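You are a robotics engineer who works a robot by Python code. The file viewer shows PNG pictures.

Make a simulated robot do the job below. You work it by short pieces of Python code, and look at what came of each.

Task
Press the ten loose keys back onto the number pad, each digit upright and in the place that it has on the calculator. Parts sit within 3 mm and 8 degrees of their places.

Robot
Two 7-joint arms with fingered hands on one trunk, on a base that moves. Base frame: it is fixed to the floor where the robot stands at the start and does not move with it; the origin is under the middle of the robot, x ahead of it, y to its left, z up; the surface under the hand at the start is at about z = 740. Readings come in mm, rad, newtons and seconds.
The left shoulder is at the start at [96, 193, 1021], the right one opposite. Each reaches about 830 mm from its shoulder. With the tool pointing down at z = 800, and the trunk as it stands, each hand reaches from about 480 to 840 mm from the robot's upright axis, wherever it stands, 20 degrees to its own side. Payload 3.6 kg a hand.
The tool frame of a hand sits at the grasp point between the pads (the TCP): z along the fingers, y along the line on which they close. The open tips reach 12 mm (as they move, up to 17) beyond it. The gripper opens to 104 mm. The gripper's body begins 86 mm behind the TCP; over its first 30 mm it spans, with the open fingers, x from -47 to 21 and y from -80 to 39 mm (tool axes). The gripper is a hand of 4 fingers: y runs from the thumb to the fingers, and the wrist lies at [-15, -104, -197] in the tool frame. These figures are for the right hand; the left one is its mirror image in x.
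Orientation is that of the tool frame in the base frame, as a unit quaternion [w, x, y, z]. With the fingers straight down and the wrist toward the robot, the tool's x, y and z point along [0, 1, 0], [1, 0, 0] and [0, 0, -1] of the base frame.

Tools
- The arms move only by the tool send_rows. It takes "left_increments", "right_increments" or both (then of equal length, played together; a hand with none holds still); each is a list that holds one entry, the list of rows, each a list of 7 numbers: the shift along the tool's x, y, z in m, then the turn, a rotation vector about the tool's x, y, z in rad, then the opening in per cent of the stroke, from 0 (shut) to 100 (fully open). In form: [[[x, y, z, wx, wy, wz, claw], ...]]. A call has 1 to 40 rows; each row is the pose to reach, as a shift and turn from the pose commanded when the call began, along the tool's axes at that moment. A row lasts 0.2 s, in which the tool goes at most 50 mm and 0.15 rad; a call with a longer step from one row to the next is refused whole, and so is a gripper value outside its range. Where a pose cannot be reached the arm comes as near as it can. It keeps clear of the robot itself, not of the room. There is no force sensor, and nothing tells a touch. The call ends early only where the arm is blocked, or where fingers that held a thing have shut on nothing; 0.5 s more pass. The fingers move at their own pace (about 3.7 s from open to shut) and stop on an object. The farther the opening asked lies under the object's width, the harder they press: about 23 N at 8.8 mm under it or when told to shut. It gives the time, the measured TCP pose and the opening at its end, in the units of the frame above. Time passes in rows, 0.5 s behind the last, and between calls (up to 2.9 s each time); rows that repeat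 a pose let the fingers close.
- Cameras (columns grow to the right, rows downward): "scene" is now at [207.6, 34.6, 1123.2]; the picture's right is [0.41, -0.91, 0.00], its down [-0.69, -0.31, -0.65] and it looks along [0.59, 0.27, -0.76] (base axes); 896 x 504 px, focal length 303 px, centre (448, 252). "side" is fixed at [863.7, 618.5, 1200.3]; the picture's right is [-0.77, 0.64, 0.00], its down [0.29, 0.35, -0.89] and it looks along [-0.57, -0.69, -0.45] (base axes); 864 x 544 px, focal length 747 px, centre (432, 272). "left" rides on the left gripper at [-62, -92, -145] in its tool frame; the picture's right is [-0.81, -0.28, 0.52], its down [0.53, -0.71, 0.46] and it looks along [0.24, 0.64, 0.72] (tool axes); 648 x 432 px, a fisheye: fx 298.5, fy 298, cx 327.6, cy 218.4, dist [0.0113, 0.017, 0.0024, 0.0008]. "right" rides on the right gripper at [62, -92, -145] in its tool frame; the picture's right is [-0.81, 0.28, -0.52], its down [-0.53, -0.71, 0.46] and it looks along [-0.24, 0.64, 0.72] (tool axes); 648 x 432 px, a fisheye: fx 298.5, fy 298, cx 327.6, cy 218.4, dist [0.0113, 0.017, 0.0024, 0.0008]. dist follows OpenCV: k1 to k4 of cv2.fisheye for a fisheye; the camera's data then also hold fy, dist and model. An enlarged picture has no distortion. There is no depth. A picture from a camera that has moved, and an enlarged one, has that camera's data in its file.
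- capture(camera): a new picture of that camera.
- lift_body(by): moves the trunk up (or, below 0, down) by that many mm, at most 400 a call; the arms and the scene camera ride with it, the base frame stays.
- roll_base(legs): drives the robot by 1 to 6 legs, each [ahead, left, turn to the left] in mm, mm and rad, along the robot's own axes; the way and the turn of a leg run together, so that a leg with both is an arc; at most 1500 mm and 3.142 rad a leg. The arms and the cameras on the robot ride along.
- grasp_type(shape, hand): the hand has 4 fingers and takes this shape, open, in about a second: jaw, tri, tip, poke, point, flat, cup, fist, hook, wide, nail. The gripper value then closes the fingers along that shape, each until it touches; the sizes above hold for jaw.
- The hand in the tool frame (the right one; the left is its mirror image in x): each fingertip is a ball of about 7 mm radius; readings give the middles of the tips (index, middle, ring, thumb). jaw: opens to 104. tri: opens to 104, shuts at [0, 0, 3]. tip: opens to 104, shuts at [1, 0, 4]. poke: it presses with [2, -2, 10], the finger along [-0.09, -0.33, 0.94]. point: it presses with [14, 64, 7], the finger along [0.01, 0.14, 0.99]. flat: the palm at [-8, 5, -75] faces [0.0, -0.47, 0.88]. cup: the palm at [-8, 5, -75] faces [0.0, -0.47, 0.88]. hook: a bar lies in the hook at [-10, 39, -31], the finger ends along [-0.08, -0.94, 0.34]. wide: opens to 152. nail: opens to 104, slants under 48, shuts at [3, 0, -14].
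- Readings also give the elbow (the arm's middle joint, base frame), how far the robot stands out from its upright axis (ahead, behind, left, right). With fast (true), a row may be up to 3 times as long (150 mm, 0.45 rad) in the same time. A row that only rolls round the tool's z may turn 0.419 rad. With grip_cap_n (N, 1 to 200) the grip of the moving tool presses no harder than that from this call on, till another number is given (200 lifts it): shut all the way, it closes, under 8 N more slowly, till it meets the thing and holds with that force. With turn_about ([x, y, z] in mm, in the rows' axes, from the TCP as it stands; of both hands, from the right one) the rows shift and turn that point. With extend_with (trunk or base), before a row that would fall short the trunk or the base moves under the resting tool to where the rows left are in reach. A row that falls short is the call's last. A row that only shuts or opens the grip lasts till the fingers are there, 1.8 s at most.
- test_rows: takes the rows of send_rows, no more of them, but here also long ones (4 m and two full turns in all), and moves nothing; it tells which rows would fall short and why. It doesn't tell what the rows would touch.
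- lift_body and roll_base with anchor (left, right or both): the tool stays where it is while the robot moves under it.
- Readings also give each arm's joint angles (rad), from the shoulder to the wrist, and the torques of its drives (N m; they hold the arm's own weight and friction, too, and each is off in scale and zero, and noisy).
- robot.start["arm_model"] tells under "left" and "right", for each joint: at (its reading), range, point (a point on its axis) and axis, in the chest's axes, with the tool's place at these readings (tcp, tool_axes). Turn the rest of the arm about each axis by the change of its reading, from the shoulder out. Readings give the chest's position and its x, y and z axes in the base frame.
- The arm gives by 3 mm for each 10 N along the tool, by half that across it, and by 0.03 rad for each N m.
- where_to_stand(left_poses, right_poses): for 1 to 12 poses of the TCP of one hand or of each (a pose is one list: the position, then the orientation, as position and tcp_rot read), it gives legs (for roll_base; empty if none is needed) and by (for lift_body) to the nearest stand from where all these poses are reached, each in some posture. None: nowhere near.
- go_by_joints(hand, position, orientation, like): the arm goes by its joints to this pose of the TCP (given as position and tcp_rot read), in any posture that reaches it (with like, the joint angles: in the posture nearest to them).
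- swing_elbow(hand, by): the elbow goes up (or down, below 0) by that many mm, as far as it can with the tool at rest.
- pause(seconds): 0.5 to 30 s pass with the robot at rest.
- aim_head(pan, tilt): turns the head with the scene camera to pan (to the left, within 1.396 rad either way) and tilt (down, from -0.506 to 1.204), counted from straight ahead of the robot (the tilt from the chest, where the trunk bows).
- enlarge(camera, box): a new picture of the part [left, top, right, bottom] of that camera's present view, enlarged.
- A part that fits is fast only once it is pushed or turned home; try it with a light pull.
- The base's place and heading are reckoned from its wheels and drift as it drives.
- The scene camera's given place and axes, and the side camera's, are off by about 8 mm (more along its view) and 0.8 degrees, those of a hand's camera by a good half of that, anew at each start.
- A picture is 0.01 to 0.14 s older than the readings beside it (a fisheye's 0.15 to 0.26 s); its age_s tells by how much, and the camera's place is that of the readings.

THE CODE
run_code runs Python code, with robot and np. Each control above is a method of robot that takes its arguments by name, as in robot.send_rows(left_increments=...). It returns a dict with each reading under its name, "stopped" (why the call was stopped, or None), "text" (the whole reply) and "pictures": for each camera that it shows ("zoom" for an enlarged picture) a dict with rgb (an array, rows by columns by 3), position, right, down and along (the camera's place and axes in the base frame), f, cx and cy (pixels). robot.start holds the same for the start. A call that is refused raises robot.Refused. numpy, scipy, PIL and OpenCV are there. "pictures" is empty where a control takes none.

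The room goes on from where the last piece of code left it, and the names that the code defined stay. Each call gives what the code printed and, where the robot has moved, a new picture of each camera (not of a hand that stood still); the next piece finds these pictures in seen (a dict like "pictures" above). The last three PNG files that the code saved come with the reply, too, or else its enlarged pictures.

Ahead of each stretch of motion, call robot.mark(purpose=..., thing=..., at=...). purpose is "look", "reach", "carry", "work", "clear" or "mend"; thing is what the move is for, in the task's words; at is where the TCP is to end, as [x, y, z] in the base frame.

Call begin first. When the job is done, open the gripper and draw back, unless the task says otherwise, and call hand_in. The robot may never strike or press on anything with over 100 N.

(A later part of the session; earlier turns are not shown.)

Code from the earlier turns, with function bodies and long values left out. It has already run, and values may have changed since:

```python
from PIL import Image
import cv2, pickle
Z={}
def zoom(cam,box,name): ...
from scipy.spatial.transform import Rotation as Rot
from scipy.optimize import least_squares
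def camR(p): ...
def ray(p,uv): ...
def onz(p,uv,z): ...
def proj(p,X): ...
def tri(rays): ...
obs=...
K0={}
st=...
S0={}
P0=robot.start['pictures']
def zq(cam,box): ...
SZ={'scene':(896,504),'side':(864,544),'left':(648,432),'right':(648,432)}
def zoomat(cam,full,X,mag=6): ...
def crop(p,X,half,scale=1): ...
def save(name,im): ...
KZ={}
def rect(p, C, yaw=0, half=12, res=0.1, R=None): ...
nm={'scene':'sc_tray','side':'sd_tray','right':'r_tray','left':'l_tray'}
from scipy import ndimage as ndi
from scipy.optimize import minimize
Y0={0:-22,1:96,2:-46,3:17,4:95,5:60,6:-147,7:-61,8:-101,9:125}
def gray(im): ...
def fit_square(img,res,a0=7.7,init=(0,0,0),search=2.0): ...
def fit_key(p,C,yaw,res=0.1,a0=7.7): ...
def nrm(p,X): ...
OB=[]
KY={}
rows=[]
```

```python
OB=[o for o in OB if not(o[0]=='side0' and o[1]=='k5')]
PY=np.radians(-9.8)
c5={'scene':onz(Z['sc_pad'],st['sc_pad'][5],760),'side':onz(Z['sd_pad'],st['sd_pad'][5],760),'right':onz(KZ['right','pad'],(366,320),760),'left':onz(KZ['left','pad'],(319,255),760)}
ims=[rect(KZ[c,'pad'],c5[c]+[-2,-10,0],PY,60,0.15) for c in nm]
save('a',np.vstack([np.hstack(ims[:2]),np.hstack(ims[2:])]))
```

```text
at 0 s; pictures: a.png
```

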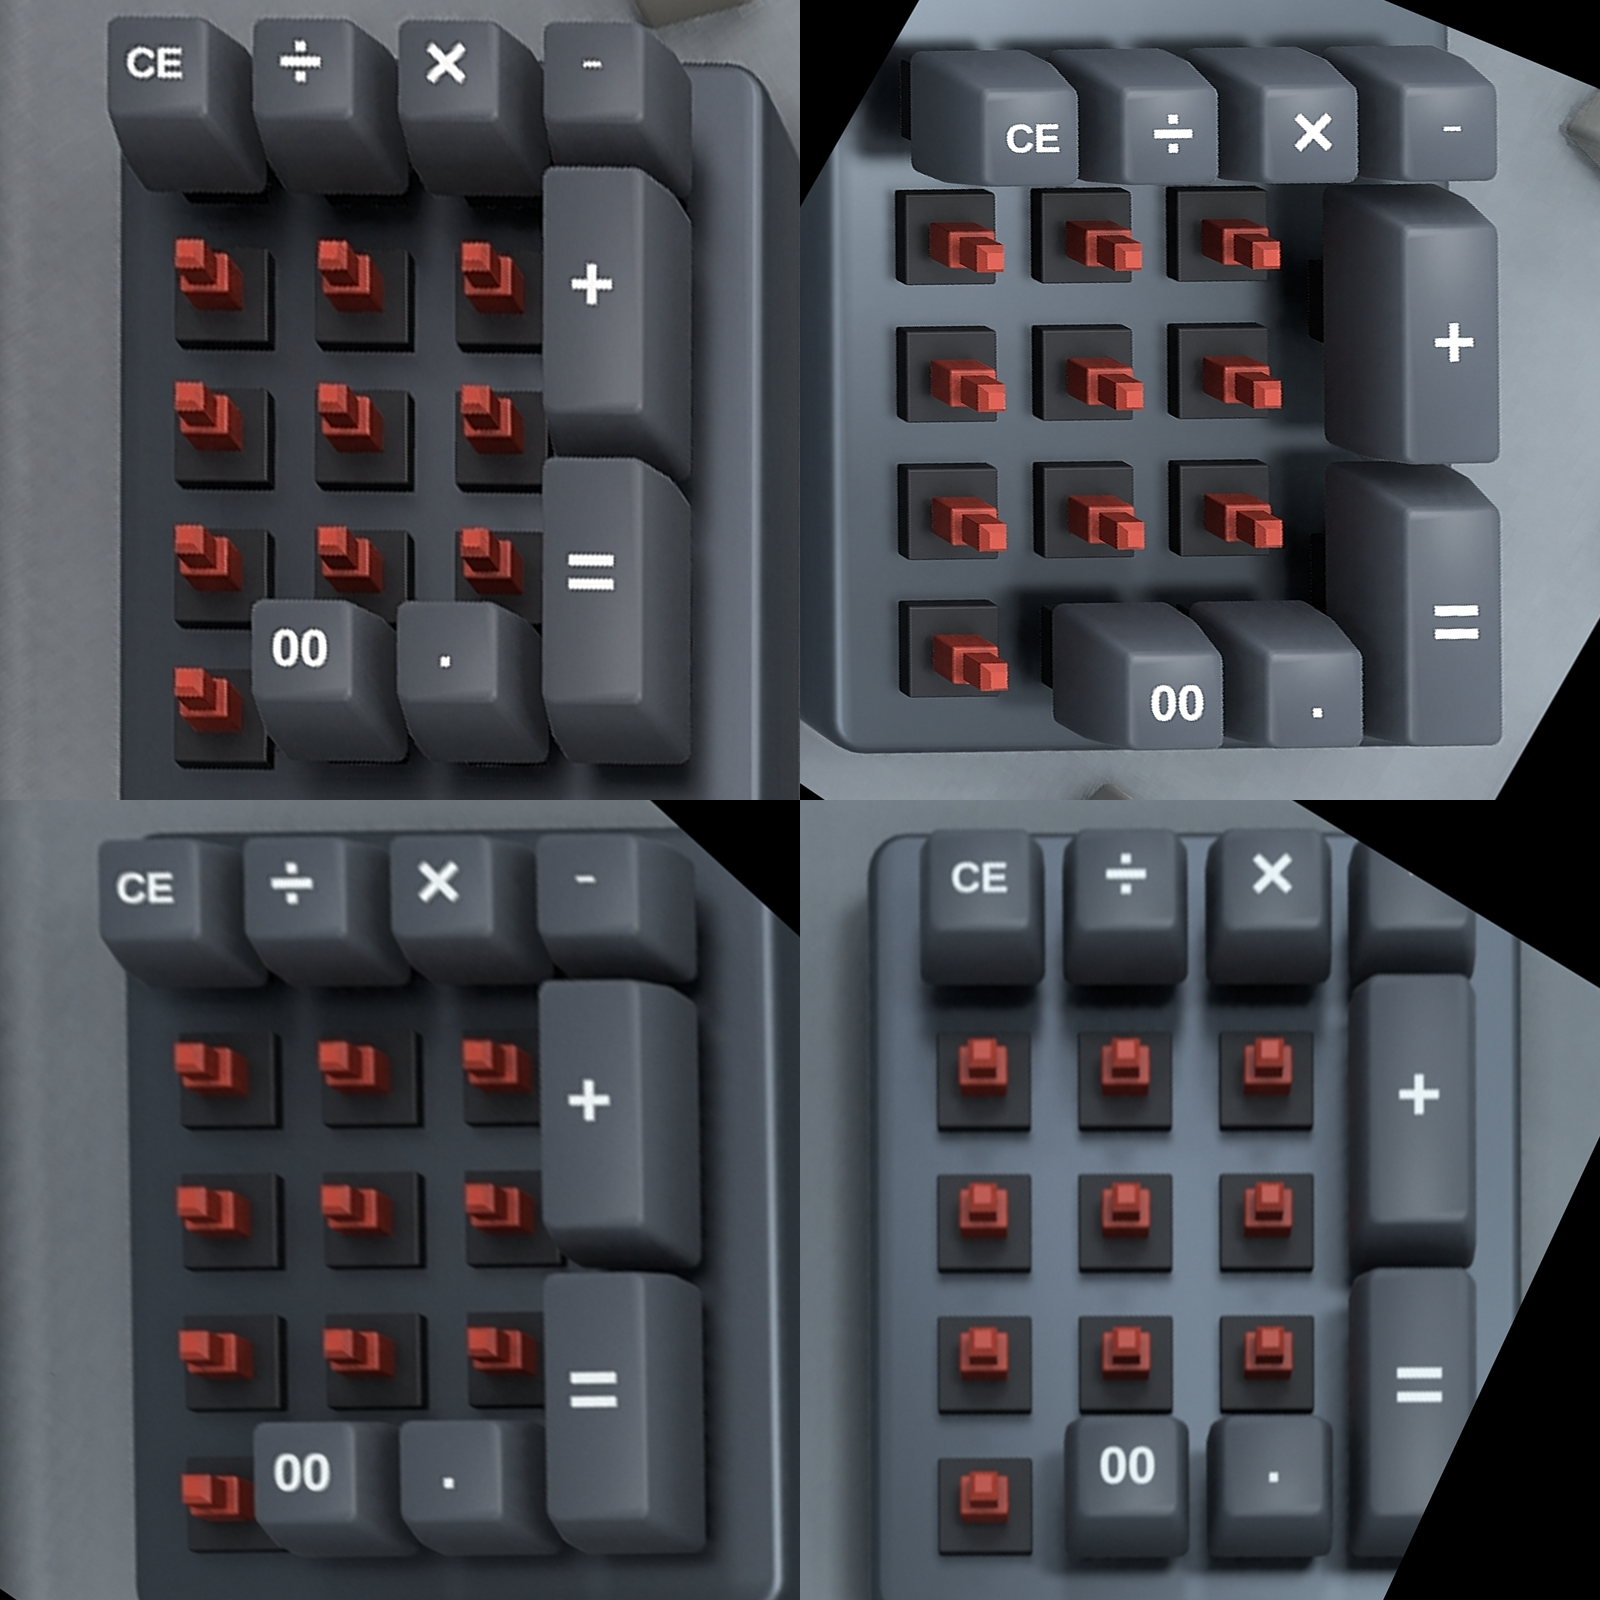

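```python
def unrect(C,yaw,half,res,uv):
    up=np.array([np.cos(yaw),np.sin(yaw),0]); rt=np.array([np.sin(yaw),-np.cos(yaw),0])
    return np.array(C)+(uv[0]*res-half)*rt-(uv[1]*res-half)*up
def legend(p,C,yaw=PY,half=5.5,res=0.08):
    C=np.array(C,float)
    for it in range(3):
        g=gray(rect(p,C,yaw,half,res)); bg=np.median(g); hi=np.percentile(g,99.3)
        w=np.clip((g-bg)/(hi-bg)*2.5-0.75,0,1)
        cy,cx=ndi.center_of_mass(w); C=unrect(C,yaw,half,res,(cx+.5,cy+.5))
    return C,w.sum()*res*res,hi-bg
leg={'scene':{'CE':(154,63),'div':(300,61),'mul':(446,62),'min':(592,63),'plus':(592,284),'eq':(591,572),'00':(299,648),'dot':(445,660)},
'side':{'CE':(233,138),'div':(373,134),'mul':(513,132),'min':(652,129),'plus':(654,342),'eq':(656,622),'00':(377,703),'dot':(517,712)},
'right':{'CE':(145,88),'div':(291,83),'mul':(438,82),'min':(585,79),'plus':(589,300),'eq':(593,589),'00':(301,673),'dot':(448,683)},
'left':{'CE':(179,78),'div':(326,74),'mul':(472,73),'plus':(618,294),'eq':(619,584),'00':(327,665),'dot':(473,675)}}
stm={'scene':{7:(188,250),8:(332,251),9:(476,253),4:(188,393),5:(332,394),6:(475,396),1:(188,536),2:(331,538),3:(475,539),0:(187,680)},
'side':{7:(191,260),8:(329,258),9:(467,257),4:(192,399),5:(330,397),6:(469,396),1:(193,538),2:(332,536),3:(470,535),0:(194,677)},
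'right':{7:(187,254),8:(331,253),9:(475,251),4:(189,398),5:(333,397),6:(477,395),1:(191,542),2:(335,541),3:(479,539),0:(194,686)},
'left':{7:(184,249),8:(327,248),9:(471,248),4:(184,393),5:(327,393),6:(471,392),1:(184,537),2:(328,537),3:(472,536),0:(184,681)}}
for c in nm:
    p=KZ[c,'pad']; C0=c5[c]+[-2,-10,0]
    for n,uv in leg[c].items():
        C,ar,ct=legend(p,unrect(C0,PY,60,0.15,uv)); OB.append((c+'0',n,nrm(p,C),0.0003))
        if c=='right': print(n,round(ar,1),round(ct))
    for k,uv in stm[c].items():
        OB.append((c+'0','s%d'%k,nrm(p,unrect(C0,PY,60,0.15,uv)),0.0006))
VIEW={c+'0':dict(cam=c,pos=np.array(P0[c]['position'],float),R=camR(P0[c])) for c in nm}
def bundle(OB,VIEW,verbose=True):
    names=sorted({o[1] for o in OB}); cams=['scene','side','right','left']
    X0=[tri([(VIEW[o[0]]['pos'],VIEW[o[0]]['R']@o[2]) for o in OB if o[1]==n])[0] for n in names]
    x0=np.concatenate([np.zeros(24),np.ravel(X0)])
    def res(x):
        r=[];X=x[24:].reshape(-1,3)
        for i,c in enumerate(cams):
            s=1 if i<2 else .55
            r+=list(x[6*i:6*i+3]/(np.array([5,5,10])*s))+list(x[6*i+3:6*i+6]/(0.009*s))
        for v,n,b,s in OB:
            V=VIEW[v];i=cams.index(V['cam']);R=V['R']@Rot.from_rotvec(x[6*i+3:6*i+6]).as_matrix();o=V['pos']+V['R']@x[6*i:6*i+3]
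            c=R.T@(X[names.index(n)]-o); r+=list((c/np.linalg.norm(c)-b)/s)
        for grp in (['k%d'%k for k in range(10)],['s%d'%k for k in range(10)],list(leg['scene'])):
            z=np.array([X[names.index(n),2] for n in grp]); r+=list((z-z.mean())/0.1)
        return np.array(r)
    s=least_squares(res,x0,x_scale='jac')
    X=s.x[24:].reshape(-1,3)
    print('cost',s.cost,len(s.fun))
    for i,c in enumerate(cams): print(c,s.x[6*i:6*i+3],np.degrees(s.x[6*i+3:6*i+6]))
    cov=np.linalg.inv(s.jac.T@s.jac); print('sd',np.sqrt(np.diag(cov))[24:27])
    return dict(zip(names,X)),s.x[:24].reshape(4,6)
PT,CC=bundle(OB,VIEW)
for n in PT: print(n,PT[n])
print(np.linalg.norm(PT['s7']-PT['s0'])/3,np.linalg.norm(PT['s7']-PT['s9'])/2)
```

```text
CE 19.2 160
div 12.3 162
mul 17.5 162
min 2.3 122
plus 14.7 158
eq 21.0 155
00 25.8 160
dot 2.0 142
cost 15.744898186801803 382
scene [ 3.67 -7.73  4.11] [-0.32 -0.29 -0.62]
side [-0.29 -3.97  0.57] [ 0.52 -0.02  0.28]
right [0.23 2.75 2.46] [-0.4   0.27  0.12]
left [-1.51  2.01  3.45] [-0.5  -0.03  0.02]
sd [2.75 2.13 3.93]
00 [524.2  228.92 771.37]
CE [610.9  235.94 771.41]
div [607.88 215.13 771.42]
dot [518.93 208.46 771.42]
eq [528.58 185.53 771.38]
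k0 [544.24  83.06 751.36]
k1 [619.72  59.03 751.35]
k2 [582.24 -11.59 751.35]
k3 [469.89 143.42 751.35]
k4 [646.92 167.58 751.36]
k5 [527.18  27.54 751.35]
k6 [478.62 218.16 751.35]
k7 [488.6   58.64 751.35]
k8 [509.94 114.42 751.36]
k9 [578.09 113.23 751.36]
min [601.13 173.56 771.39]
mul [604.41 194.35 771.42]
plus [569.7  178.73 771.39]
s0 [528.01 249.67 764.89]
s1 [548.8  246.19 764.9 ]
s2 [545.27 225.39 764.9 ]
s3 [541.84 204.56 764.91]
s4 [569.55 242.72 764.9 ]
s5 [566.08 221.97 764.9 ]
s6 [562.63 201.17 764.91]
s7 [590.29 239.26 764.9 ]
s8 [586.88 218.51 764.9 ]
s9 [583.38 197.7  764.9 ]
21.04721013831651 21.06759962741731
at 0 s; pictures: none, as the robot has not moved
```

```python
CI={'scene':0,'side':1,'right':2,'left':3}
def corr(p,cam,cc=None):
    cc=CC[CI[cam]] if cc is None else cc
    q=dict(p); R0=camR(p); R=R0@Rot.from_rotvec(cc[3:]).as_matrix()
    q['position']=np.array(p['position'],float)+R0@cc[:3]; q['right'],q['down'],q['along']=R.T
    return q
def Rz(a): return Rot.from_euler('z',a).as_matrix()
def draw_poly(im,p,X,col,closed=True):
    uv=proj(p,X)-0.5
    cv2.polylines(im,[np.round(uv*16).astype(np.int32)],closed,col,1,cv2.LINE_AA,4)
SQ=np.array([[1,1,0],[1,-1,0],[-1,-1,0],[-1,1,0.]])
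def draw_key(im,p,C,R,a=7.3,b=9.3,h=9.5):
    T=C+(SQ*a)@R.T; B=C+(SQ*b-[0,0,h])@R.T
    draw_poly(im,p,T,(255,0,0)); draw_poly(im,p,B,(0,255,0))
KP={};KYAW={}
for k in range(10):
    ys=[fit_key(corr(KZ[c,k],c),PT['k%d'%k],np.radians(Y0[k]),a0=7.3)[1] for c in nm]
    KP[k]=PT['k%d'%k].copy(); KYAW[k]=np.median(ys); print(k,KP[k],np.degrees(ys))
d=PT['s7']-PT['s0']; PY=np.arctan2(d[1],d[0]); print('pad yaw',np.degrees(PY))
ims=[]
for c,k,half,sc in [('side',6,100,3),('side',3,100,3),('scene',7,60,5),('right',6,75,4)]:
    q=crop(corr(KZ[c,k],c),KP[k]-[0,0,4],half,sc); im=q['rgb'].copy(); draw_key(im,q,KP[k],Rz(KYAW[k])); ims.append(im)
save('a',np.vstack([np.hstack(ims[:2]),np.hstack(ims[2:])]))
save('b',np.hstack([rect(corr(Z['sc_tray'],'scene'),[560,130,750],0,190,0.4)[150:800],rect(corr(Z['sd_tray'],'side'),[560,130,750],0,190,0.4)[150:800]]))
```

```text
0 [544.24  83.06 751.36] [-24.8  -24.52 -24.71 -24.65]
1 [619.72  59.03 751.35] [97.36 97.46 97.44 97.47]
2 [582.24 -11.59 751.35] [-44.86 -44.96 -44.88 -44.85]
3 [469.89 143.42 751.35] [18.99 18.89 18.8  18.9 ]
4 [646.92 167.58 751.36] [96.34 96.15 96.1  96.14]
5 [527.18  27.54 751.35] [60.96 61.04 60.88 60.97]
6 [478.62 218.16 751.35] [-146.34 -146.98 -146.38 -146.39]
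7 [488.6   58.64 751.35] [-60.16 -60.15 -60.14 -60.14]
8 [509.94 114.42 751.36] [-102.03 -102.03 -102.09 -101.93]
9 [578.09 113.23 751.36] [123.85 123.92 123.9  123.85]
pad yaw -9.487791995759991
at 0 s; pictures: a.png, b.png
```

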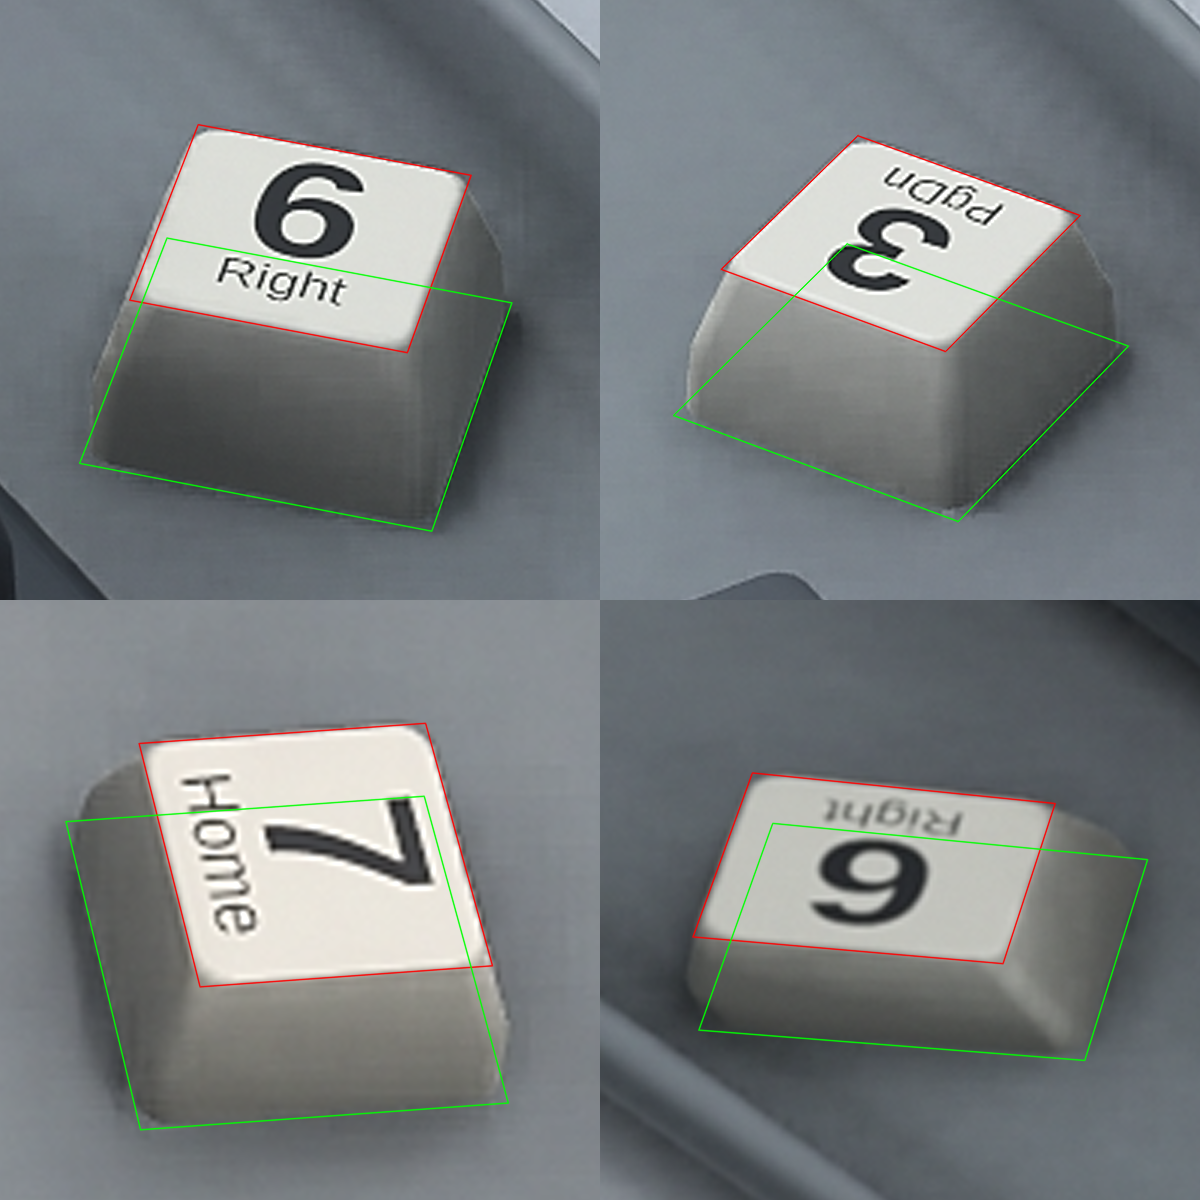

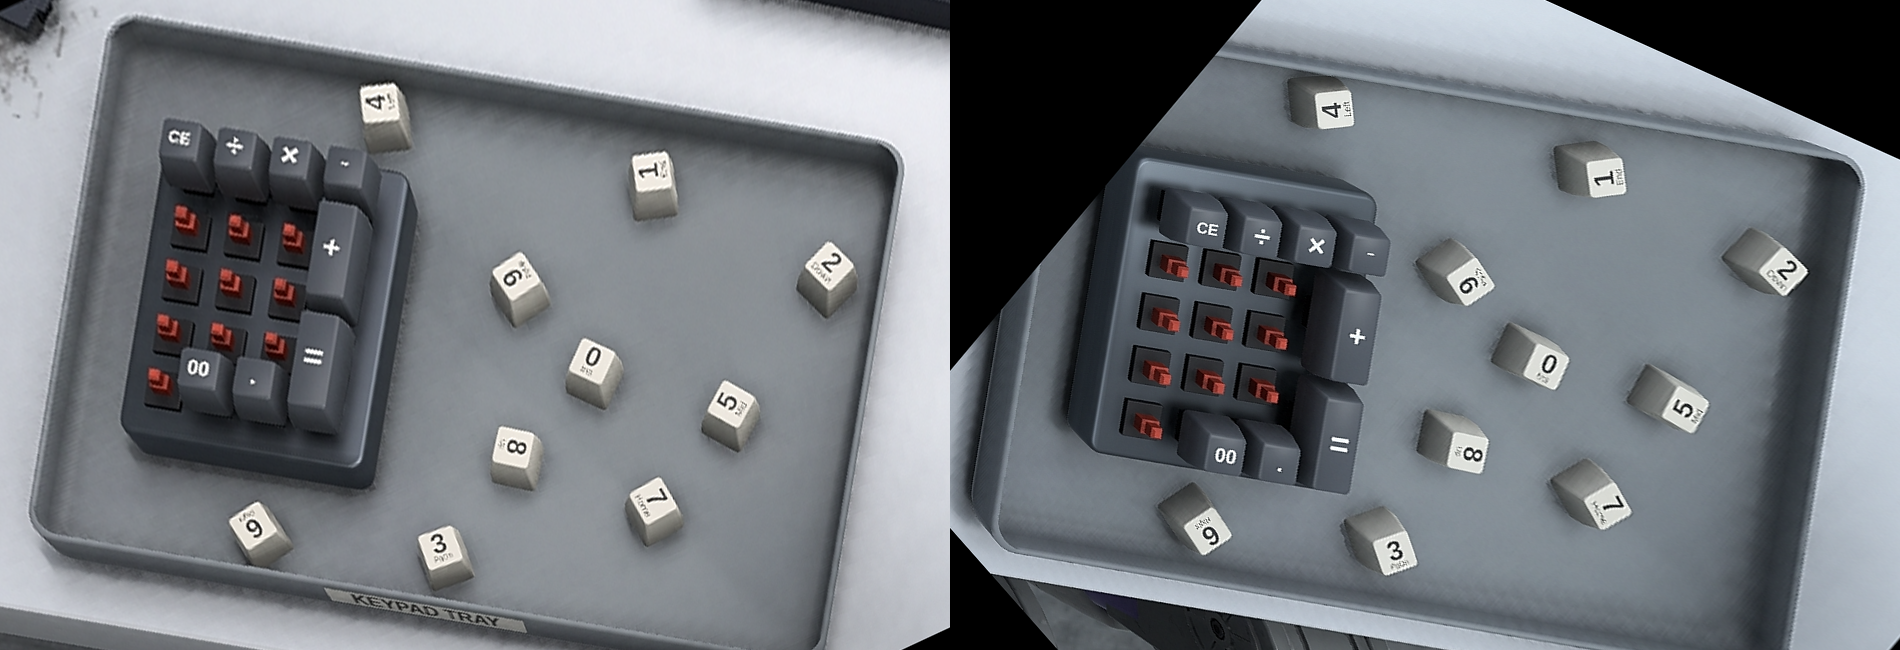

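```python
AM=robot.start['arm_model']; last=robot.start
def fk(h,q,st=None,full=False):
    st=st or last
    m=AM[h]; R=np.eye(3); t=np.zeros(3); pts=[]
    for i in range(7):
        a=np.array(m['axis'][i]); p=np.array(m['point'][i]); pts.append(R@p+t)
        Ri=Rot.from_rotvec(a/np.linalg.norm(a)*(q[i]-m['at'][i])).as_matrix()
        t=R@(p-Ri@p)+t; R=R@Ri
    Rc=np.array(st['chest axes']).T; pc=np.array(st['chest position'])
    P=Rc@(R@np.array(m['tcp'])+t)+pc; RT=Rc@R@np.array(m['tool_axes']).T
    if full: return P,RT,np.array(pts)@Rc.T+pc
    return P,RT
def Rdown(psi):
    return Rz(psi)@np.array([[0,1,0],[1,0,0],[0,0,-1.]])
def q2R(q): return Rot.from_quat([q[1],q[2],q[3],q[0]]).as_matrix()
def R2q(R): q=Rot.from_matrix(R).as_quat(); return [q[3],q[0],q[1],q[2]]
print(fk('right',last['right_joint angles']))
def ik(h,P,R,q0,st=None):
    lo,hi=np.array(AM[h]['range']).T
    def f(q):
        p,r=fk(h,q,st); m=np.minimum(q-lo,hi-q)
        return np.concatenate([(p-P),300*Rot.from_matrix(r@R.T).as_rotvec(),0.5*(q-q0),3*np.clip(0.35-m,0,None)])
    s=least_squares(f,np.clip(q0,lo+1e-3,hi-1e-3),bounds=(lo,hi),max_nfev=40)
    return s.x,np.linalg.norm(s.fun[:6])
for h in ['right','left']:
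    P=np.array([565,222,785.])
    for sg in (1,-1):
        q=np.array(last[h+'_joint angles'])
        for a in range(0,181,30):
            q,e=ik(h,P,Rdown(np.radians(sg*a-9.5)),q)
            print(h,sg*a-9.5,q,round(e,1),fk(h,q,full=True)[2][3].round())
```

```text
(array([ 436.12, -116.  , 1014.03]), array([[ 0.,  1., -0.],
       [ 1., -0., -0.],
       [-0., -0., -1.]]))
right -9.5 [ 2.1  -0.37 -1.57  1.    0.82 -1.54  1.56] 0.0 [375. -52. 990.]
right 20.5 [ 2.11 -0.18 -1.57  1.22  0.88 -1.25  1.15] 0.0 [ 396. -108.  989.]
right 50.5 [ 2.08 -0.09 -1.51  1.21  1.13 -1.    0.49] 0.0 [ 402. -137.  981.]
right 80.5 [ 2.06 -0.14 -1.44  0.95  1.6  -1.   -0.4 ] 0.0 [ 399. -122.  978.]
right 110.5 [ 2.14 -0.4  -1.57  0.32  2.14 -1.29 -1.31] 8.6 [ 371.  -44. 1000.]
right 140.5 [ 2.15 -0.4  -1.57  0.34  2.16 -1.52 -1.73] 52.0 [ 371.  -44. 1003.]
right 170.5 [ 2.16 -0.4  -1.57  0.41  2.06 -1.71 -2.12] 88.7 [ 372.  -44. 1006.]
right -9.5 [ 2.1  -0.37 -1.57  1.    0.82 -1.54  1.56] 0.0 [375. -52. 990.]
right -39.5 [ 2.11 -0.4  -1.57  0.96  0.88 -1.76  1.98] 38.5 [371. -44. 993.]
right -69.5 [ 2.14 -0.4  -1.57  0.9   1.07 -1.91  2.42] 78.3 [ 371.  -44. 1000.]
right -99.5 [ 2.16 -0.4  -1.57  0.79  1.34 -1.97  2.87] 106.8 [ 372.  -44. 1006.]
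right -129.5 [ 2.18 -0.4  -1.6   0.51  1.61 -1.95  3.  ] 136.6 [ 372.  -44. 1012.]
right -159.5 [ 2.33 -0.4  -2.57  0.39  2.86 -1.76  3.  ] 189.3 [ 378.  -56. 1030.]
right -189.5 [ 2.1  -0.4  -2.5   0.03  2.86 -1.84  3.  ] 274.1 [372. -55. 965.]
left -9.5 [ 1.35  0.87 -0.57  1.99  0.82 -1.45  0.54] 0.0 [254. 420. 873.]
left 20.5 [ 1.54  0.84 -0.85  2.03  0.62 -1.7   1.18] 0.0 [283. 410. 896.]
left 50.5 [ 2.11  0.8  -1.56  1.91  0.88 -1.79  1.94] 0.0 [333. 396. 996.]
left 80.5 [ 2.48  0.56 -2.07  1.68  1.36 -1.71  2.48] 0.0 [ 367.  338. 1081.]
left 110.5 [ 2.54  0.39 -2.25  1.39  1.76 -1.71  2.77] 0.0 [ 384.  289. 1098.]
left 140.5 [ 2.51  0.29 -2.37  1.09  2.12 -1.77  3.  ] 0.0 [ 394.  261. 1090.]
left 170.5 [ 2.28  0.11 -2.57  0.36  2.5  -2.01  3.  ] 33.6 [ 409.  211. 1017.]
left -9.5 [ 1.35  0.87 -0.57  1.99  0.82 -1.45  0.54] 0.0 [254. 420. 873.]
left -39.5 [ 1.35  0.87 -0.5   1.82  1.19 -1.35 -0.11] 0.0 [254. 422. 877.]
left -69.5 [ 1.46  0.78 -0.5   1.56  1.47 -1.52 -0.75] 0.0 [283. 402. 880.]
left -99.5 [ 1.72  0.74 -0.8   1.26  1.73 -1.69 -1.29] 0.0 [321. 387. 922.]
left -129.5 [ 2.11  0.65 -1.49  0.98  2.1  -1.76 -1.89] 0.0 [361. 358. 995.]
left -159.5 [ 2.37  0.41 -2.21  0.8   2.47 -1.81 -2.53] 0.0 [ 391.  294. 1051.]
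left -189.5 [ 2.39  0.33 -2.22  0.85  2.24 -1.89 -2.92] 0.0 [ 398.  271. 1056.]
at 0 s; pictures: none, as the robot has not moved
```

```python
def wrap(a): return (a+np.pi)%(2*np.pi)-np.pi
lo,hi=np.array(AM['left']['range']).T
for sh in (0,120):
    print('shift',sh)
    for k in range(10):
        D=np.degrees(wrap(PY-KYAW[k])); out=[]
        for pl in (-189.5,-99.5,-9.5,80.5):
            pk=pl-D
            if pk<-170 or pk>120: continue
            q=np.array(last['left_joint angles'])
            for f in (0.33,0.66,1):
                q,e=ik('left',KP[k]+[0,sh,6],Rdown(np.radians(pk*f)),q)
            out.append('%6.0f->%6.0f e%3.0f m%.2f el%.1f'%(pk,pl,e,np.minimum(q-lo,hi-q).min(),q[3]))
        print(k,' | '.join(out))
```

```text
shift 0
0   -115->  -100 e  0 m0.34 el1.3 |    -25->   -10 e  0 m0.49 el2.0 |     65->    80 e  0 m0.33 el1.7
1    -83->  -190 e  0 m0.53 el1.2 |      7->  -100 e  0 m0.41 el1.7 |     97->   -10 e  0 m0.25 el0.8
2   -135->  -100 e  0 m0.27 el0.6 |    -45->   -10 e  0 m0.73 el1.7 |     45->    80 e  0 m0.32 el1.5
3   -161->  -190 e  0 m0.26 el1.5 |    -71->  -100 e  0 m0.47 el2.0 |     19->   -10 e  0 m0.16 el2.3 |    109->    80 e  3 m0.00 el1.8
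4    -84->  -190 e  0 m0.42 el0.9 |      6->  -100 e  0 m0.51 el1.6 |     96->   -10 e  0 m0.23 el0.9
5   -119->  -190 e  0 m0.34 el1.3 |    -29->  -100 e  0 m0.49 el2.0 |     61->   -10 e  0 m0.33 el1.7
6   -146->   -10 e  0 m0.24 el1.5 |    -56->    80 e  0 m0.47 el2.0
7   -150->  -100 e  0 m0.29 el1.4 |    -60->   -10 e  0 m0.46 el2.1 |     30->    80 e  0 m0.33 el2.1
8   -102->   -10 e  0 m0.44 el1.6 |    -12->    80 e  0 m0.31 el2.2
9    -56->  -190 e  0 m0.70 el1.7 |     34->  -100 e  0 m0.31 el1.8
shift 120
0   -115->  -100 e  0 m0.31 el1.3 |    -25->   -10 e  0 m0.50 el2.0 |     65->    80 e  0 m0.30 el1.9
1    -83->  -190 e  0 m0.43 el1.1 |      7->  -100 e  0 m0.46 el1.8 |     97->   -10 e  0 m0.30 el1.1
2   -135->  -100 e  0 m0.26 el0.8 |    -45->   -10 e  0 m0.73 el1.8 |     45->    80 e  0 m0.31 el1.7
3   -161->  -190 e  0 m0.21 el1.4 |    -71->  -100 e  0 m0.58 el1.9 |     19->   -10 e  0 m0.15 el2.4 |    109->    80 e  0 m0.00 el1.9
4    -84->  -190 e  0 m0.33 el0.6 |      6->  -100 e  0 m0.64 el1.6 |     96->   -10 e  0 m0.24 el1.0
5   -119->  -190 e  0 m0.33 el1.4 |    -29->  -100 e  0 m0.43 el2.1 |     61->   -10 e  0 m0.31 el1.9
6   -146->   -10 e  0 m0.19 el1.3 |    -56->    80 e  0 m0.44 el1.8
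7   -150->  -100 e  0 m0.25 el1.4 |    -60->   -10 e  0 m0.49 el2.0 |     30->    80 e  0 m0.24 el2.3
8   -102->   -10 e  0 m0.34 el1.5 |    -12->    80 e  0 m0.34 el2.2
9    -56->  -190 e  0 m0.64 el1.6 |     34->  -100 e  0 m0.29 el1.9
at 0 s; pictures: none, as the robot has not moved
```

```python
from scipy.spatial.transform import Slerp
CMD=dict(P=np.array(last['left_position'],float),R=Rdown(0),g=100.)
LOG=[]
def to_rows(poses):
    return [list(CMD['R'].T@(P-CMD['P'])/1000)+list(Rot.from_matrix(CMD['R'].T@R).as_rotvec())+[float(g)] for P,R,g in poses]
def meas(r=None):
    r=r or last; return np.array(r['left_position'],float),q2R(r['left_tcp_rot'])
def report():
    P,R=meas()
    print('t',last['t'],'stop',last['stopped'],'P',P,'P-cmd',P-CMD['P'],'rot err deg',np.degrees(Rot.from_matrix(R@CMD['R'].T).as_rotvec()),'gap',last['left_finger_gap'])
    print(' tips',last['left_fingertips'],'\n q',last['left_joint angles'],'tau',last['left_joint torques'],'chest',last['chest position'])
def send(poses,quiet=False,**kw):
    global last
    rows=[[float(v) for v in r] for r in to_rows(poses)]
    last=robot.send_rows(left_increments=[rows],**kw)
    CMD['P'],CMD['R'],CMD['g']=np.array(poses[-1][0],float),poses[-1][1],poses[-1][2]
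    LOG.append((dict(CMD),{k:v for k,v in last.items() if k!='pictures'}))
    if not quiet: report()
    if last['stopped']: print(last['text']); raise RuntimeError('stopped')
    return last
def test(poses):
    r=robot.test_rows(left_increments=[[[float(v) for v in r] for r in to_rows(poses)]]); print(r['text'])
def ease(t): return t*t*(3-2*t)
def path(P1,R1=None,g=None,up0=0,up1=0,vmax=36,wmax=0.135,nmin=2,start=None):
    P0,R0,g0=start or (CMD['P'],CMD['R'],CMD['g'])
    R1=R0 if R1 is None else R1; g=g0 if g is None else g; P1=np.array(P1,float)
    w=Rot.from_matrix(R0.T@R1).as_rotvec()
    for n in range(nmin,41):
        out=[]
        for t in np.arange(1,n+1)/n:
            s=ease(t)
            if up0 or up1:
                s=0.5*s+0.5*t
                A=P0+[0,0,up0] if up0 else P0+(P1+[0,0,up1]-P0)*.2
                B=P1+[0,0,up1] if up1 else P1+(P0+[0,0,up0]-P1)*.2
                P=(1-s)**3*P0+3*s*(1-s)**2*A+3*s*s*(1-s)*B+s**3*P1
                u=np.clip((t*n-1)/(n-1),0,1) if up0 else t
                u=0.5*u+0.5*ease(u)
            else: P=P0+(P1-P0)*s; u=s
            out.append((P,R0@Rot.from_rotvec(w*u).as_matrix(),g))
        al=[(P0,R0,g0)]+out
        if max(np.linalg.norm(a[0]-b[0]) for a,b in zip(al,out))<=vmax and max(Rot.from_matrix(a[1].T@b[1]).magnitude() for a,b in zip(al,out))<=wmax: break
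    return out
ps=path(KP[0]+[0,0,45],Rdown(KYAW[0]),30,up1=80)
print(len(ps)); test(ps)
robot.mark(purpose='reach',thing='key 0',at=[float(v) for v in KP[0]+[0,0,5]])
last=robot.grasp_type(shape='tip',hand='left'); print(last['text'])
```

```text
15
every row is in reach
left fingertips at the last pose, as now bent (base frame): [[594.0, 53.0, 794.0], [602.0, 68.0, 793.0], [610.0, 83.0, 797.0], [491.0, 107.0, 795.0]]
t: 0.9
left_position: [447.0, 322.5, 1015.8]
left_tcp_rot: [0.0, 0.707, 0.708, 0.0]
left_finger_gap: 103.2
left_shape: tip
left_fingertips: [[-1.0, 57.2, 2.9], [9.2, -3.8, -42.7], [24.7, -6.9, -50.8], [0.5, -59.0, 2.5]]
left_joint angles: [1.737, 1.134, -0.197, 2.124, 1.363, -2.009, 0.648]
left_joint torques: [9.76, 4.94, 4.11, -1.34, -0.37, 0.51, 0.15]
left_elbow: [232.1, 472.0, 978.4]
right_position: [435.1, -115.8, 1014.6]
right_tcp_rot: [0.001, 0.707, 0.707, -0.001]
right_finger_gap: 103.5
right_shape: jaw
right_fingertips: [[6.2, 57.9, 2.5], [-11.4, 58.8, 3.8], [-27.9, 58.9, 0.4], [0.0, -59.3, 2.3]]
right_joint angles: [2.342, 0.728, -0.941, 2.26, 1.429, -2.011, 1.379]
right_joint torques: [11.68, 0.16, 4.79, -2.62, -0.63, 0.12, -0.12]
right_elbow: [341.9, -382.9, 1070.1]
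trunk travel left (down, up): [-248.0, 288.0]
robot x, y, heading: [1.0, -1.8, -0.001]
stands out: [514.0, 292.0, 550.0, 457.0]
chest position: [80.2, -0.2, 1032.7]
chest axes: [[0.8003, 0.0, -0.5996], [0.0, 1.0, 0.0], [0.5996, 0.0, 0.8003]]
head pan, tilt: [0.422, 0.86]
at 1 s; pictures: scene, side
```

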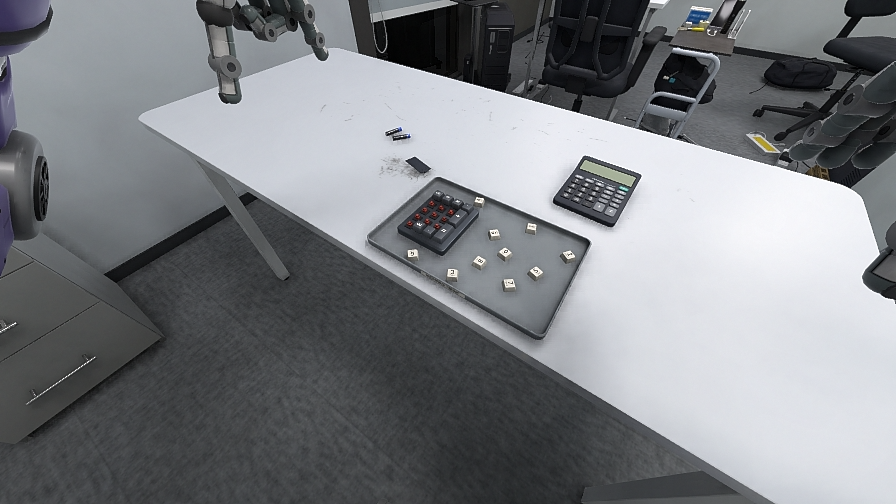

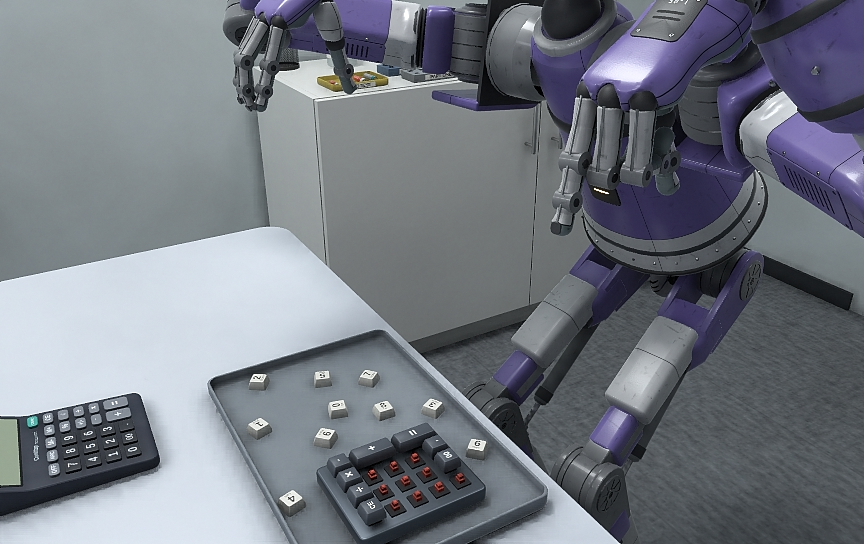

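```python
T0=meas()
send(path(KP[0]+[0,0,35],Rdown(KYAW[0]),28,up1=70))
```

```text
t 4.5 stop None P [542.7  83.2 787.2] P-cmd [-1.54  0.14  0.84] rot err deg [0.25 0.03 0.19] gap 27.4
 tips [[0.6, 22.2, 4.3], [8.9, -4.5, -46.7], [24.8, -8.0, -55.5], [-0.2, -21.9, 3.1]] 
 q [1.6, 0.689, -0.939, 2.039, 0.822, -1.44, 0.653] tau [13.99, 2.33, 5.96, 1.78, -0.45, 0.53, 0.21] chest [80.3, -0.2, 1032.5]
at 4 s; pictures: scene, left, side
```

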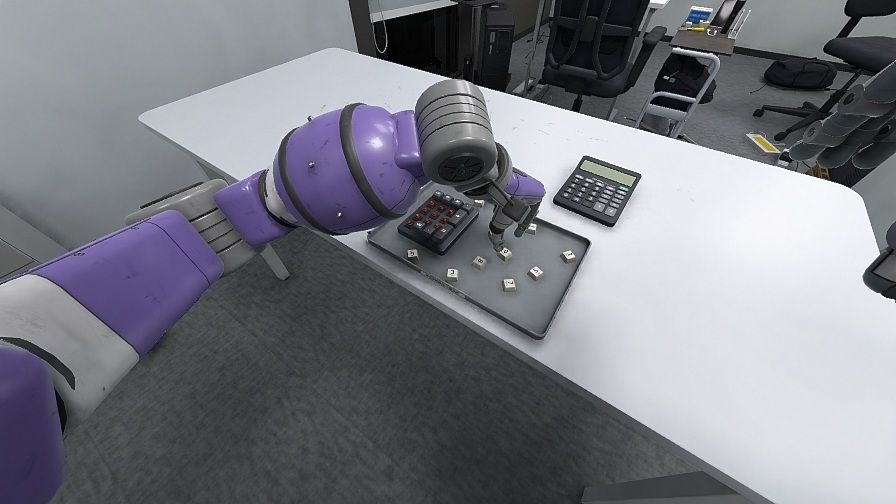

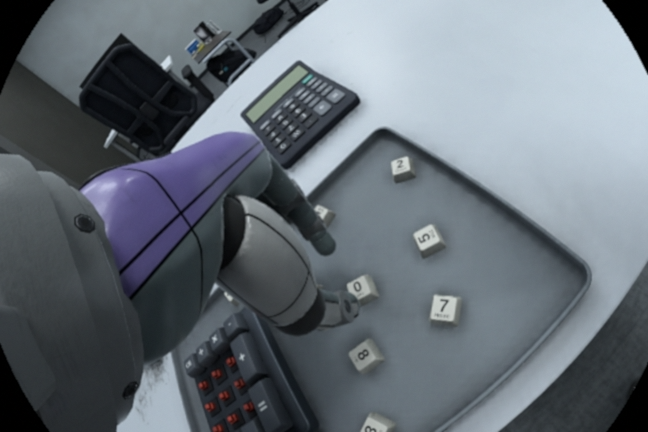

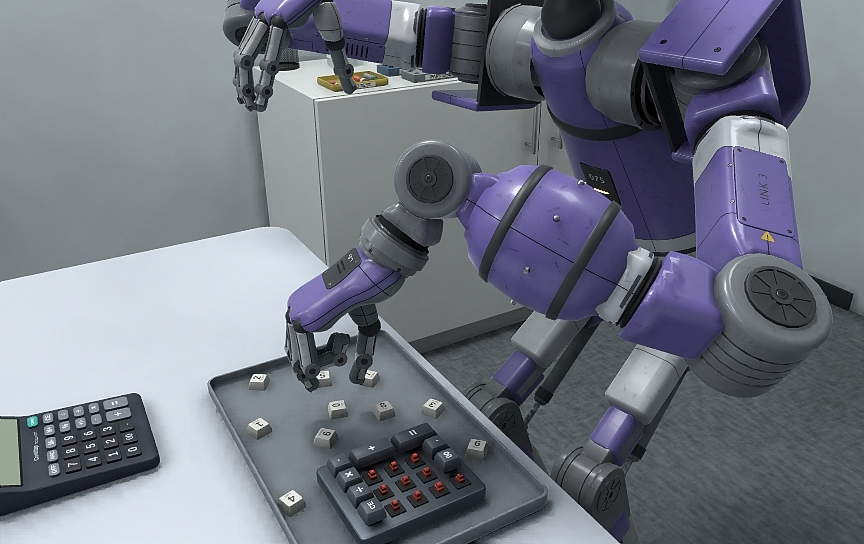

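```python
def cap(cam):
    p=robot.capture(camera=cam)['pictures'][cam]; p['rgb']=np.array(p['rgb']).astype(np.uint8); return p
def zat(cam,X,mag=6,full=None):
    full=full or cap(cam); return zoomat(cam,corr(full,cam),X,mag)
def addview(vn,keys,legs,cam='left'):
    global OB
    full=cap(cam); OB=[o for o in OB if o[0]!=vn]
    VIEW[vn]=dict(cam=cam,pos=np.array(full['position'],float),R=camR(full),T=meas(),cmd=dict(CMD))
    ims=[]
    for k in keys:
        p=corr(zat(cam,KP[k],7,full),cam); C=KP[k]; y=KYAW[k]
        for it in range(2): C,y,ab,s=fit_key(p,C,y,a0=7.3)
        print(k,C-KP[k],round(np.degrees(y-KYAW[k]),2),2*ab,round(s,1)); ims.append(rect(p,C,y,12,0.15))
        OB.append((vn,'k%d'%k,nrm(p,C),0.0006))
    for n in legs:
        p=corr(zat(cam,PT[n],7,full),cam); C,ar,ct=legend(p,PT[n]); print(n,C-PT[n],round(ar,1),round(ct)); ims.append(rect(p,C,PY,12,0.15))
        OB.append((vn,n,nrm(p,C),0.0005))
    save('v',np.hstack(ims))
addview('left1',[2,5,7,8],['CE','div','mul','plus','eq'])
def tipsW(r=None):
    r=r or last; P,R=meas(r); t=np.array(r['left_fingertips']); return P+t[[0,3]]@R.T
def draw_ball(im,p,X,r=7,col=(255,255,0)):
    d=X-p['position']; d/=np.linalg.norm(d); a=np.cross(d,[0,0,1]); a/=np.linalg.norm(a); b=np.cross(d,a)
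    t=np.linspace(0,2*np.pi,40)[:,None]; draw_poly(im,p,X+r*(np.cos(t)*a+np.sin(t)*b),col); draw_poly(im,p,X+.2*(np.cos(t)*a+np.sin(t)*b),col)
tw=tipsW(); FZ={c:zat(c,tw.mean(0),6 if c!='left' else 5) for c in ['left','side','scene','right']}
def showtips(FZ,tw):
    ims=[]
    for c,p in FZ.items():
        q=corr(p,c); dist=((tw.mean(0)-q['position'])@camR(q))[2]; half=int(42*q['f']/dist); q=crop(q,tw.mean(0),half,350/half); im=cv2.resize(q['rgb'],(700,700))
        for X in tw: draw_ball(im,q,X)
        ims.append(im)
    save('a',np.vstack([np.hstack(ims[:2]),np.hstack(ims[2:])]))
showtips(FZ,tw)
P,R=meas(); print(R.T@(VIEW['left1']['pos']-P),(R.T@VIEW['left1']['R']).round(4).tolist()); print(T0[1].T@(VIEW['left0']['pos']-T0[0]),(T0[1].T@VIEW['left0']['R']).round(4).tolist())
```

```text
2 [-2.95 -2.84  0.  ] -3.45 [14.25 11.54] 15.5
5 [-5.54  0.67  0.  ] -0.04 [14.3 14.2] 34.4
7 [-4.65  0.07  0.  ] -0.03 [14.3 14.9] 33.4
8 [-0.05 -1.51  0.  ] 1.69 [11.52 14.25] 10.0
CE [-5.69 -2.4   0.  ] 16.7 147
div [-5.87 -2.23  0.  ] 11.3 146
mul [-5.9  -1.98  0.  ] 15.8 145
plus [-5.57 -1.76  0.  ] 12.6 136
eq [-5.04 -1.74  0.  ] 18.0 146
[ -62.57  -91.35 -143.73] [[-0.8104, 0.5338, 0.2412], [-0.2765, -0.7116, 0.6459], [0.5165, 0.4568, 0.7243]]
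[ -62.37  -89.99 -144.7 ] [[-0.8105, 0.5336, 0.2416], [-0.277, -0.7126, 0.6446], [0.5161, 0.4555, 0.7254]]
at 4 s; pictures: v.png, a.png
```

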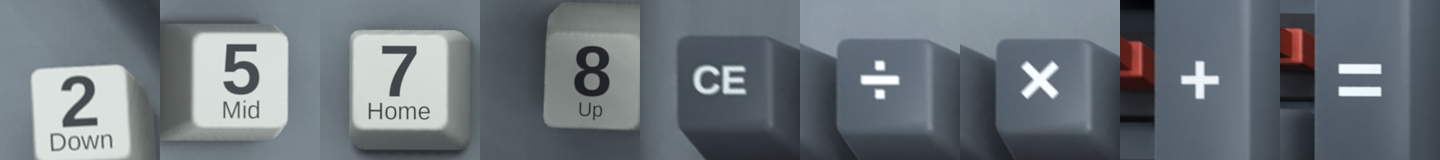

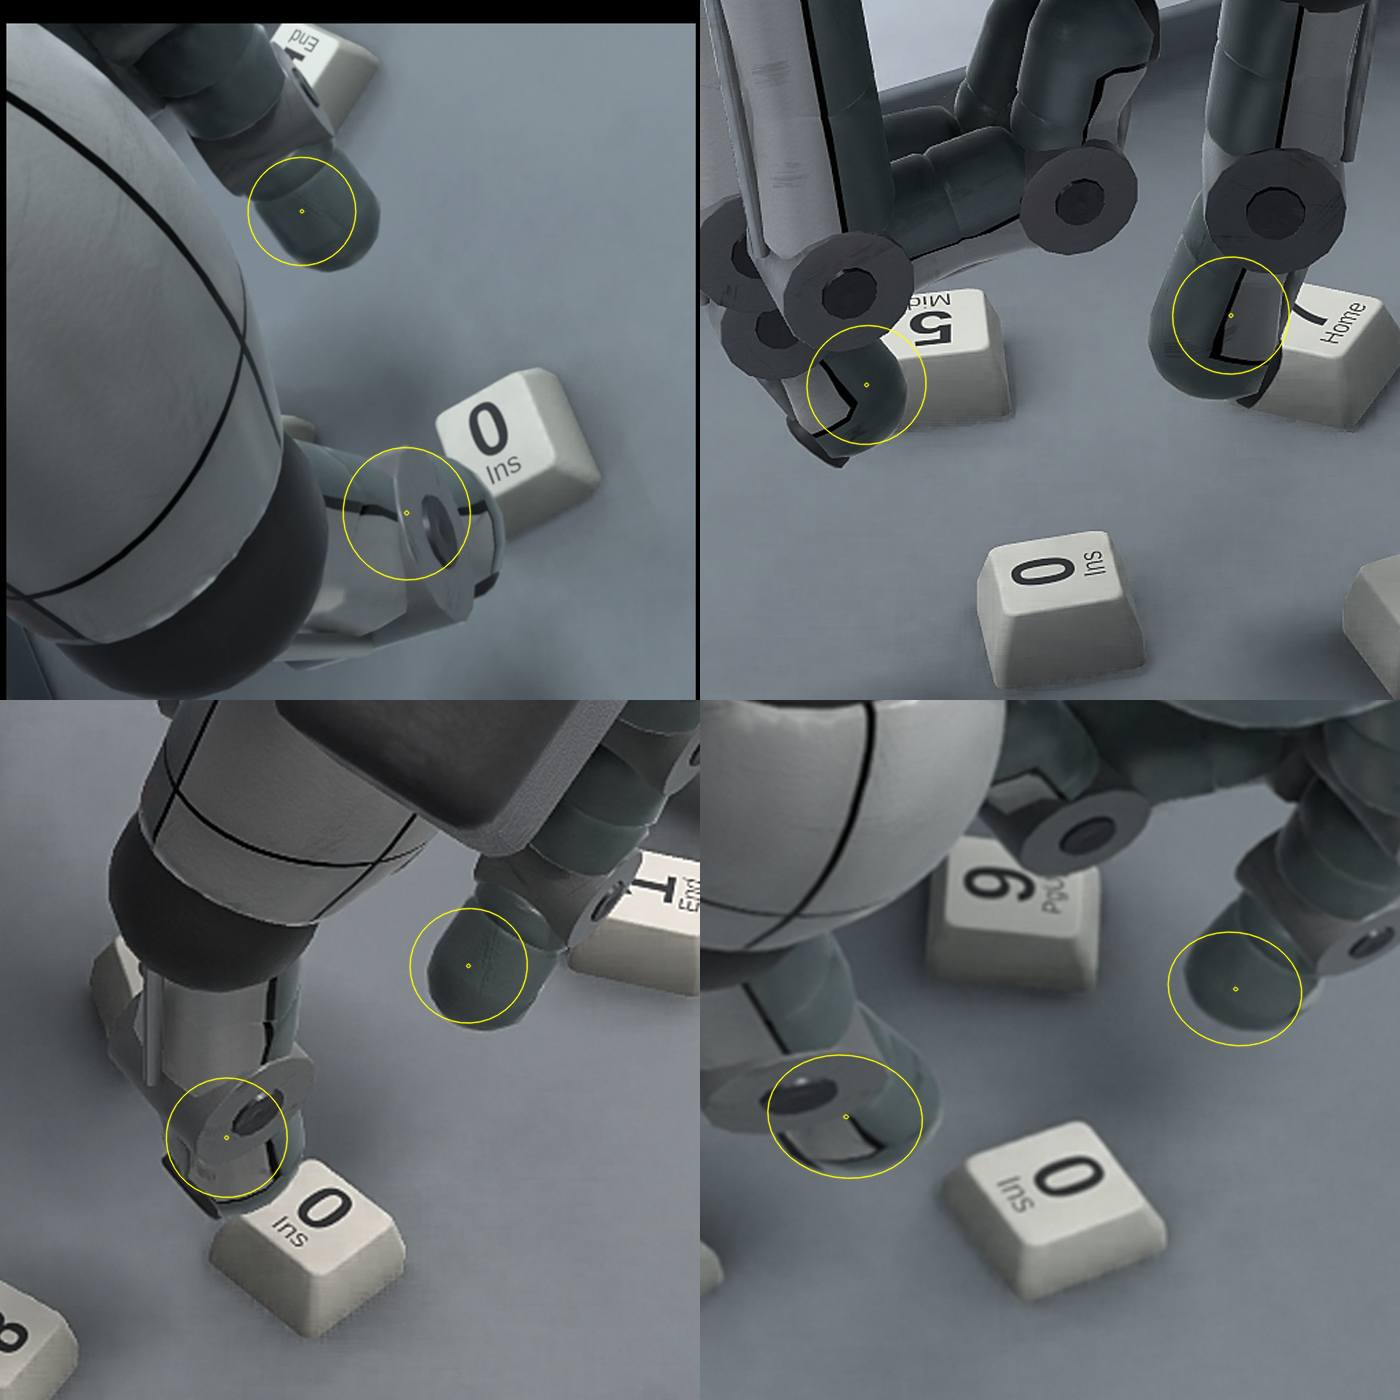

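```python
def fit_key(p,C,yaw,res=0.1,a0=7.25,search=2.0):
    im=rect(p,C,yaw,11+search,res); q,s=fit_square(im,res,a0,search=search)
    up=np.array([np.cos(yaw),np.sin(yaw),0]); rt=np.array([np.sin(yaw),-np.cos(yaw),0])
    return C+q[0]*rt-q[1]*up, yaw-q[2], q[3:], s
def addview(vn,keys,legs,cam='left',off=(0,0,0)):
    global OB
    full=cap(cam); OB=[o for o in OB if o[0]!=vn]
    VIEW[vn]=dict(cam=cam,pos=np.array(full['position'],float),R=camR(full),T=meas(),cmd=dict(CMD))
    ims=[]
    for k in keys:
        p=corr(zat(cam,KP[k],7,full),cam); C=KP[k]+off; y=KYAW[k]
        C,y,ab,s=fit_key(p,C,y,search=3)
        print(k,C-KP[k],round(np.degrees(y-KYAW[k]),2),2*ab,round(s,1)); ims.append(rect(p,C,y,12,0.15))
        OB.append((vn,'k%d'%k,nrm(p,C),0.0006 if abs(ab[0]-ab[1])<0.12 else 0.003))
    for n in legs:
        p=corr(zat(cam,PT[n],7,full),cam); C,ar,ct=legend(p,PT[n]+off); print(n,C-PT[n],round(ar,1),round(ct)); ims.append(rect(p,C,PY,12,0.15))
        OB.append((vn,n,nrm(p,C),0.0005))
    if ims: save('v',np.hstack(ims))
addview('left1',[2,5,7,8],['CE','div','mul','plus','eq'],off=(-5,0,0))
addview('scene1',[2,5,7,8,3,6],['CE','div','mul','plus','eq','00'],cam='scene')
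addview('right1',[2,5,7,8,3,6],['eq','00'],cam='right')
tp={'left':[(329,222),(443,515)],'side':[(151,395),(508,341)],'scene':[(483,275),(245,456)],'right':[(546,279),(166,408)]}
vn={'left':'left1','side':'side0','scene':'scene1','right':'right1'}
for c,p in FZ.items():
    q=corr(p,c); dist=((tw.mean(0)-q['position'])@camR(q))[2]; half=int(42*q['f']/dist); q=crop(q,tw.mean(0),half,350/half)
    for i in range(2):
        o,d=ray(q,tp[c][i]); OB.append((vn[c],'tip%d'%i,camR(q).T@d,0.002 if c=='left' else 0.001))
CCold=CC.copy()
PT1,CC1=bundle(OB,VIEW)
print(tw,PT1['tip0'],PT1['tip1'],PT1['k0'],PT1['s5'])
print(np.linalg.norm(PT1['s7']-PT1['s0'])/3,np.linalg.norm(PT1['s7']-PT1['s9'])/2)
print(fk('left',last['left_joint angles'])[0],fk('left',robot.start['left_joint angles'],robot.start)[0])
```

```text
2 [-6.49  0.92  0.  ] -0.01 [14.3 14.3] 34.5
5 [-5.52  0.63  0.  ] -0.47 [14.3  14.23] 33.5
7 [-4.68  0.06  0.  ] -0.03 [14.3 14.9] 34.0
8 [-4.86 -0.54  0.  ] -0.0 [14.4 14.3] 27.0
CE [-5.69 -2.4   0.  ] 16.7 150
div [-5.87 -2.23  0.  ] 10.9 146
mul [-5.9  -1.98  0.  ] 15.7 141
plus [-5.57 -1.76  0.  ] 12.6 136
eq [-5.03 -1.74  0.  ] 18.0 147
2 [ 0. -0.  0.] -0.0 [14.5 14.5] 37.3
5 [-0.08  0.06  0.  ] -0.0 [14.5  14.48] 35.9
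7 [-0. -0.  0.] 0.0 [14.5 14.5] 36.9
8 [-0.03  0.01  0.  ] -0.0 [14.56 14.5 ] 26.7
3 [-0.02  0.05  0.  ] 0.0 [14.4 14.5] 33.0
6 [0.07 0.04 0.  ] -0.51 [14.37 14.47] 34.3
CE [0.09 0.03 0.  ] 18.7 130
div [0.08 0.04 0.  ] 11.8 132
mul [0.07 0.05 0.  ] 17.1 132
plus [-0.01  0.    0.  ] 13.3 140
eq [-0.01  0.    0.  ] 18.0 156
00 [ 0.01 -0.    0.  ] 24.5 144
2 [-0.03 -0.11  0.  ] 0.0 [14.5 14.6] 36.2
5 [-0.08 -0.15  0.  ] -0.0 [14.7  14.56] 35.0
7 [-0.06 -0.03  0.  ] -0.01 [14.56 14.5 ] 31.3
8 [-0.01 -0.05  0.  ] 0.01 [14.7 14.6] 27.4
3 [-0.06 -0.07  0.  ] -0.0 [14.6  14.55] 31.6
6 [ 0.07 -0.1   0.  ] 0.0 [14.54 14.5 ] 30.9
eq [-0.46 -1.53  0.  ] 27.6 9
00 [ 0.01 -2.34  0.  ] 10.5 150
cost 102.62803801986416 493
scene [-3.29 -9.19  6.28] [-0.23 -0.12 -0.27]
side [-2.38  1.01 -9.55] [0.55 0.4  0.42]
right [-4.26  0.66  1.83] [-0.53  0.25  0.57]
left [-9.02  4.84  6.2 ] [-0.34  0.07  0.31]
sd [1.93 1.45 2.76]
[[563.15  74.56 782.85]
 [522.69  92.11 784.15]] [567.03  79.82 779.29] [527.5   97.28 778.58] [546.31  89.41 748.66] [569.38 229.18 762.42]
21.20566576777043 21.240803240390566
[543.76  81.75 786.65] [ 446.9   321.25 1015.65]
at 4 s; pictures: v.png
```

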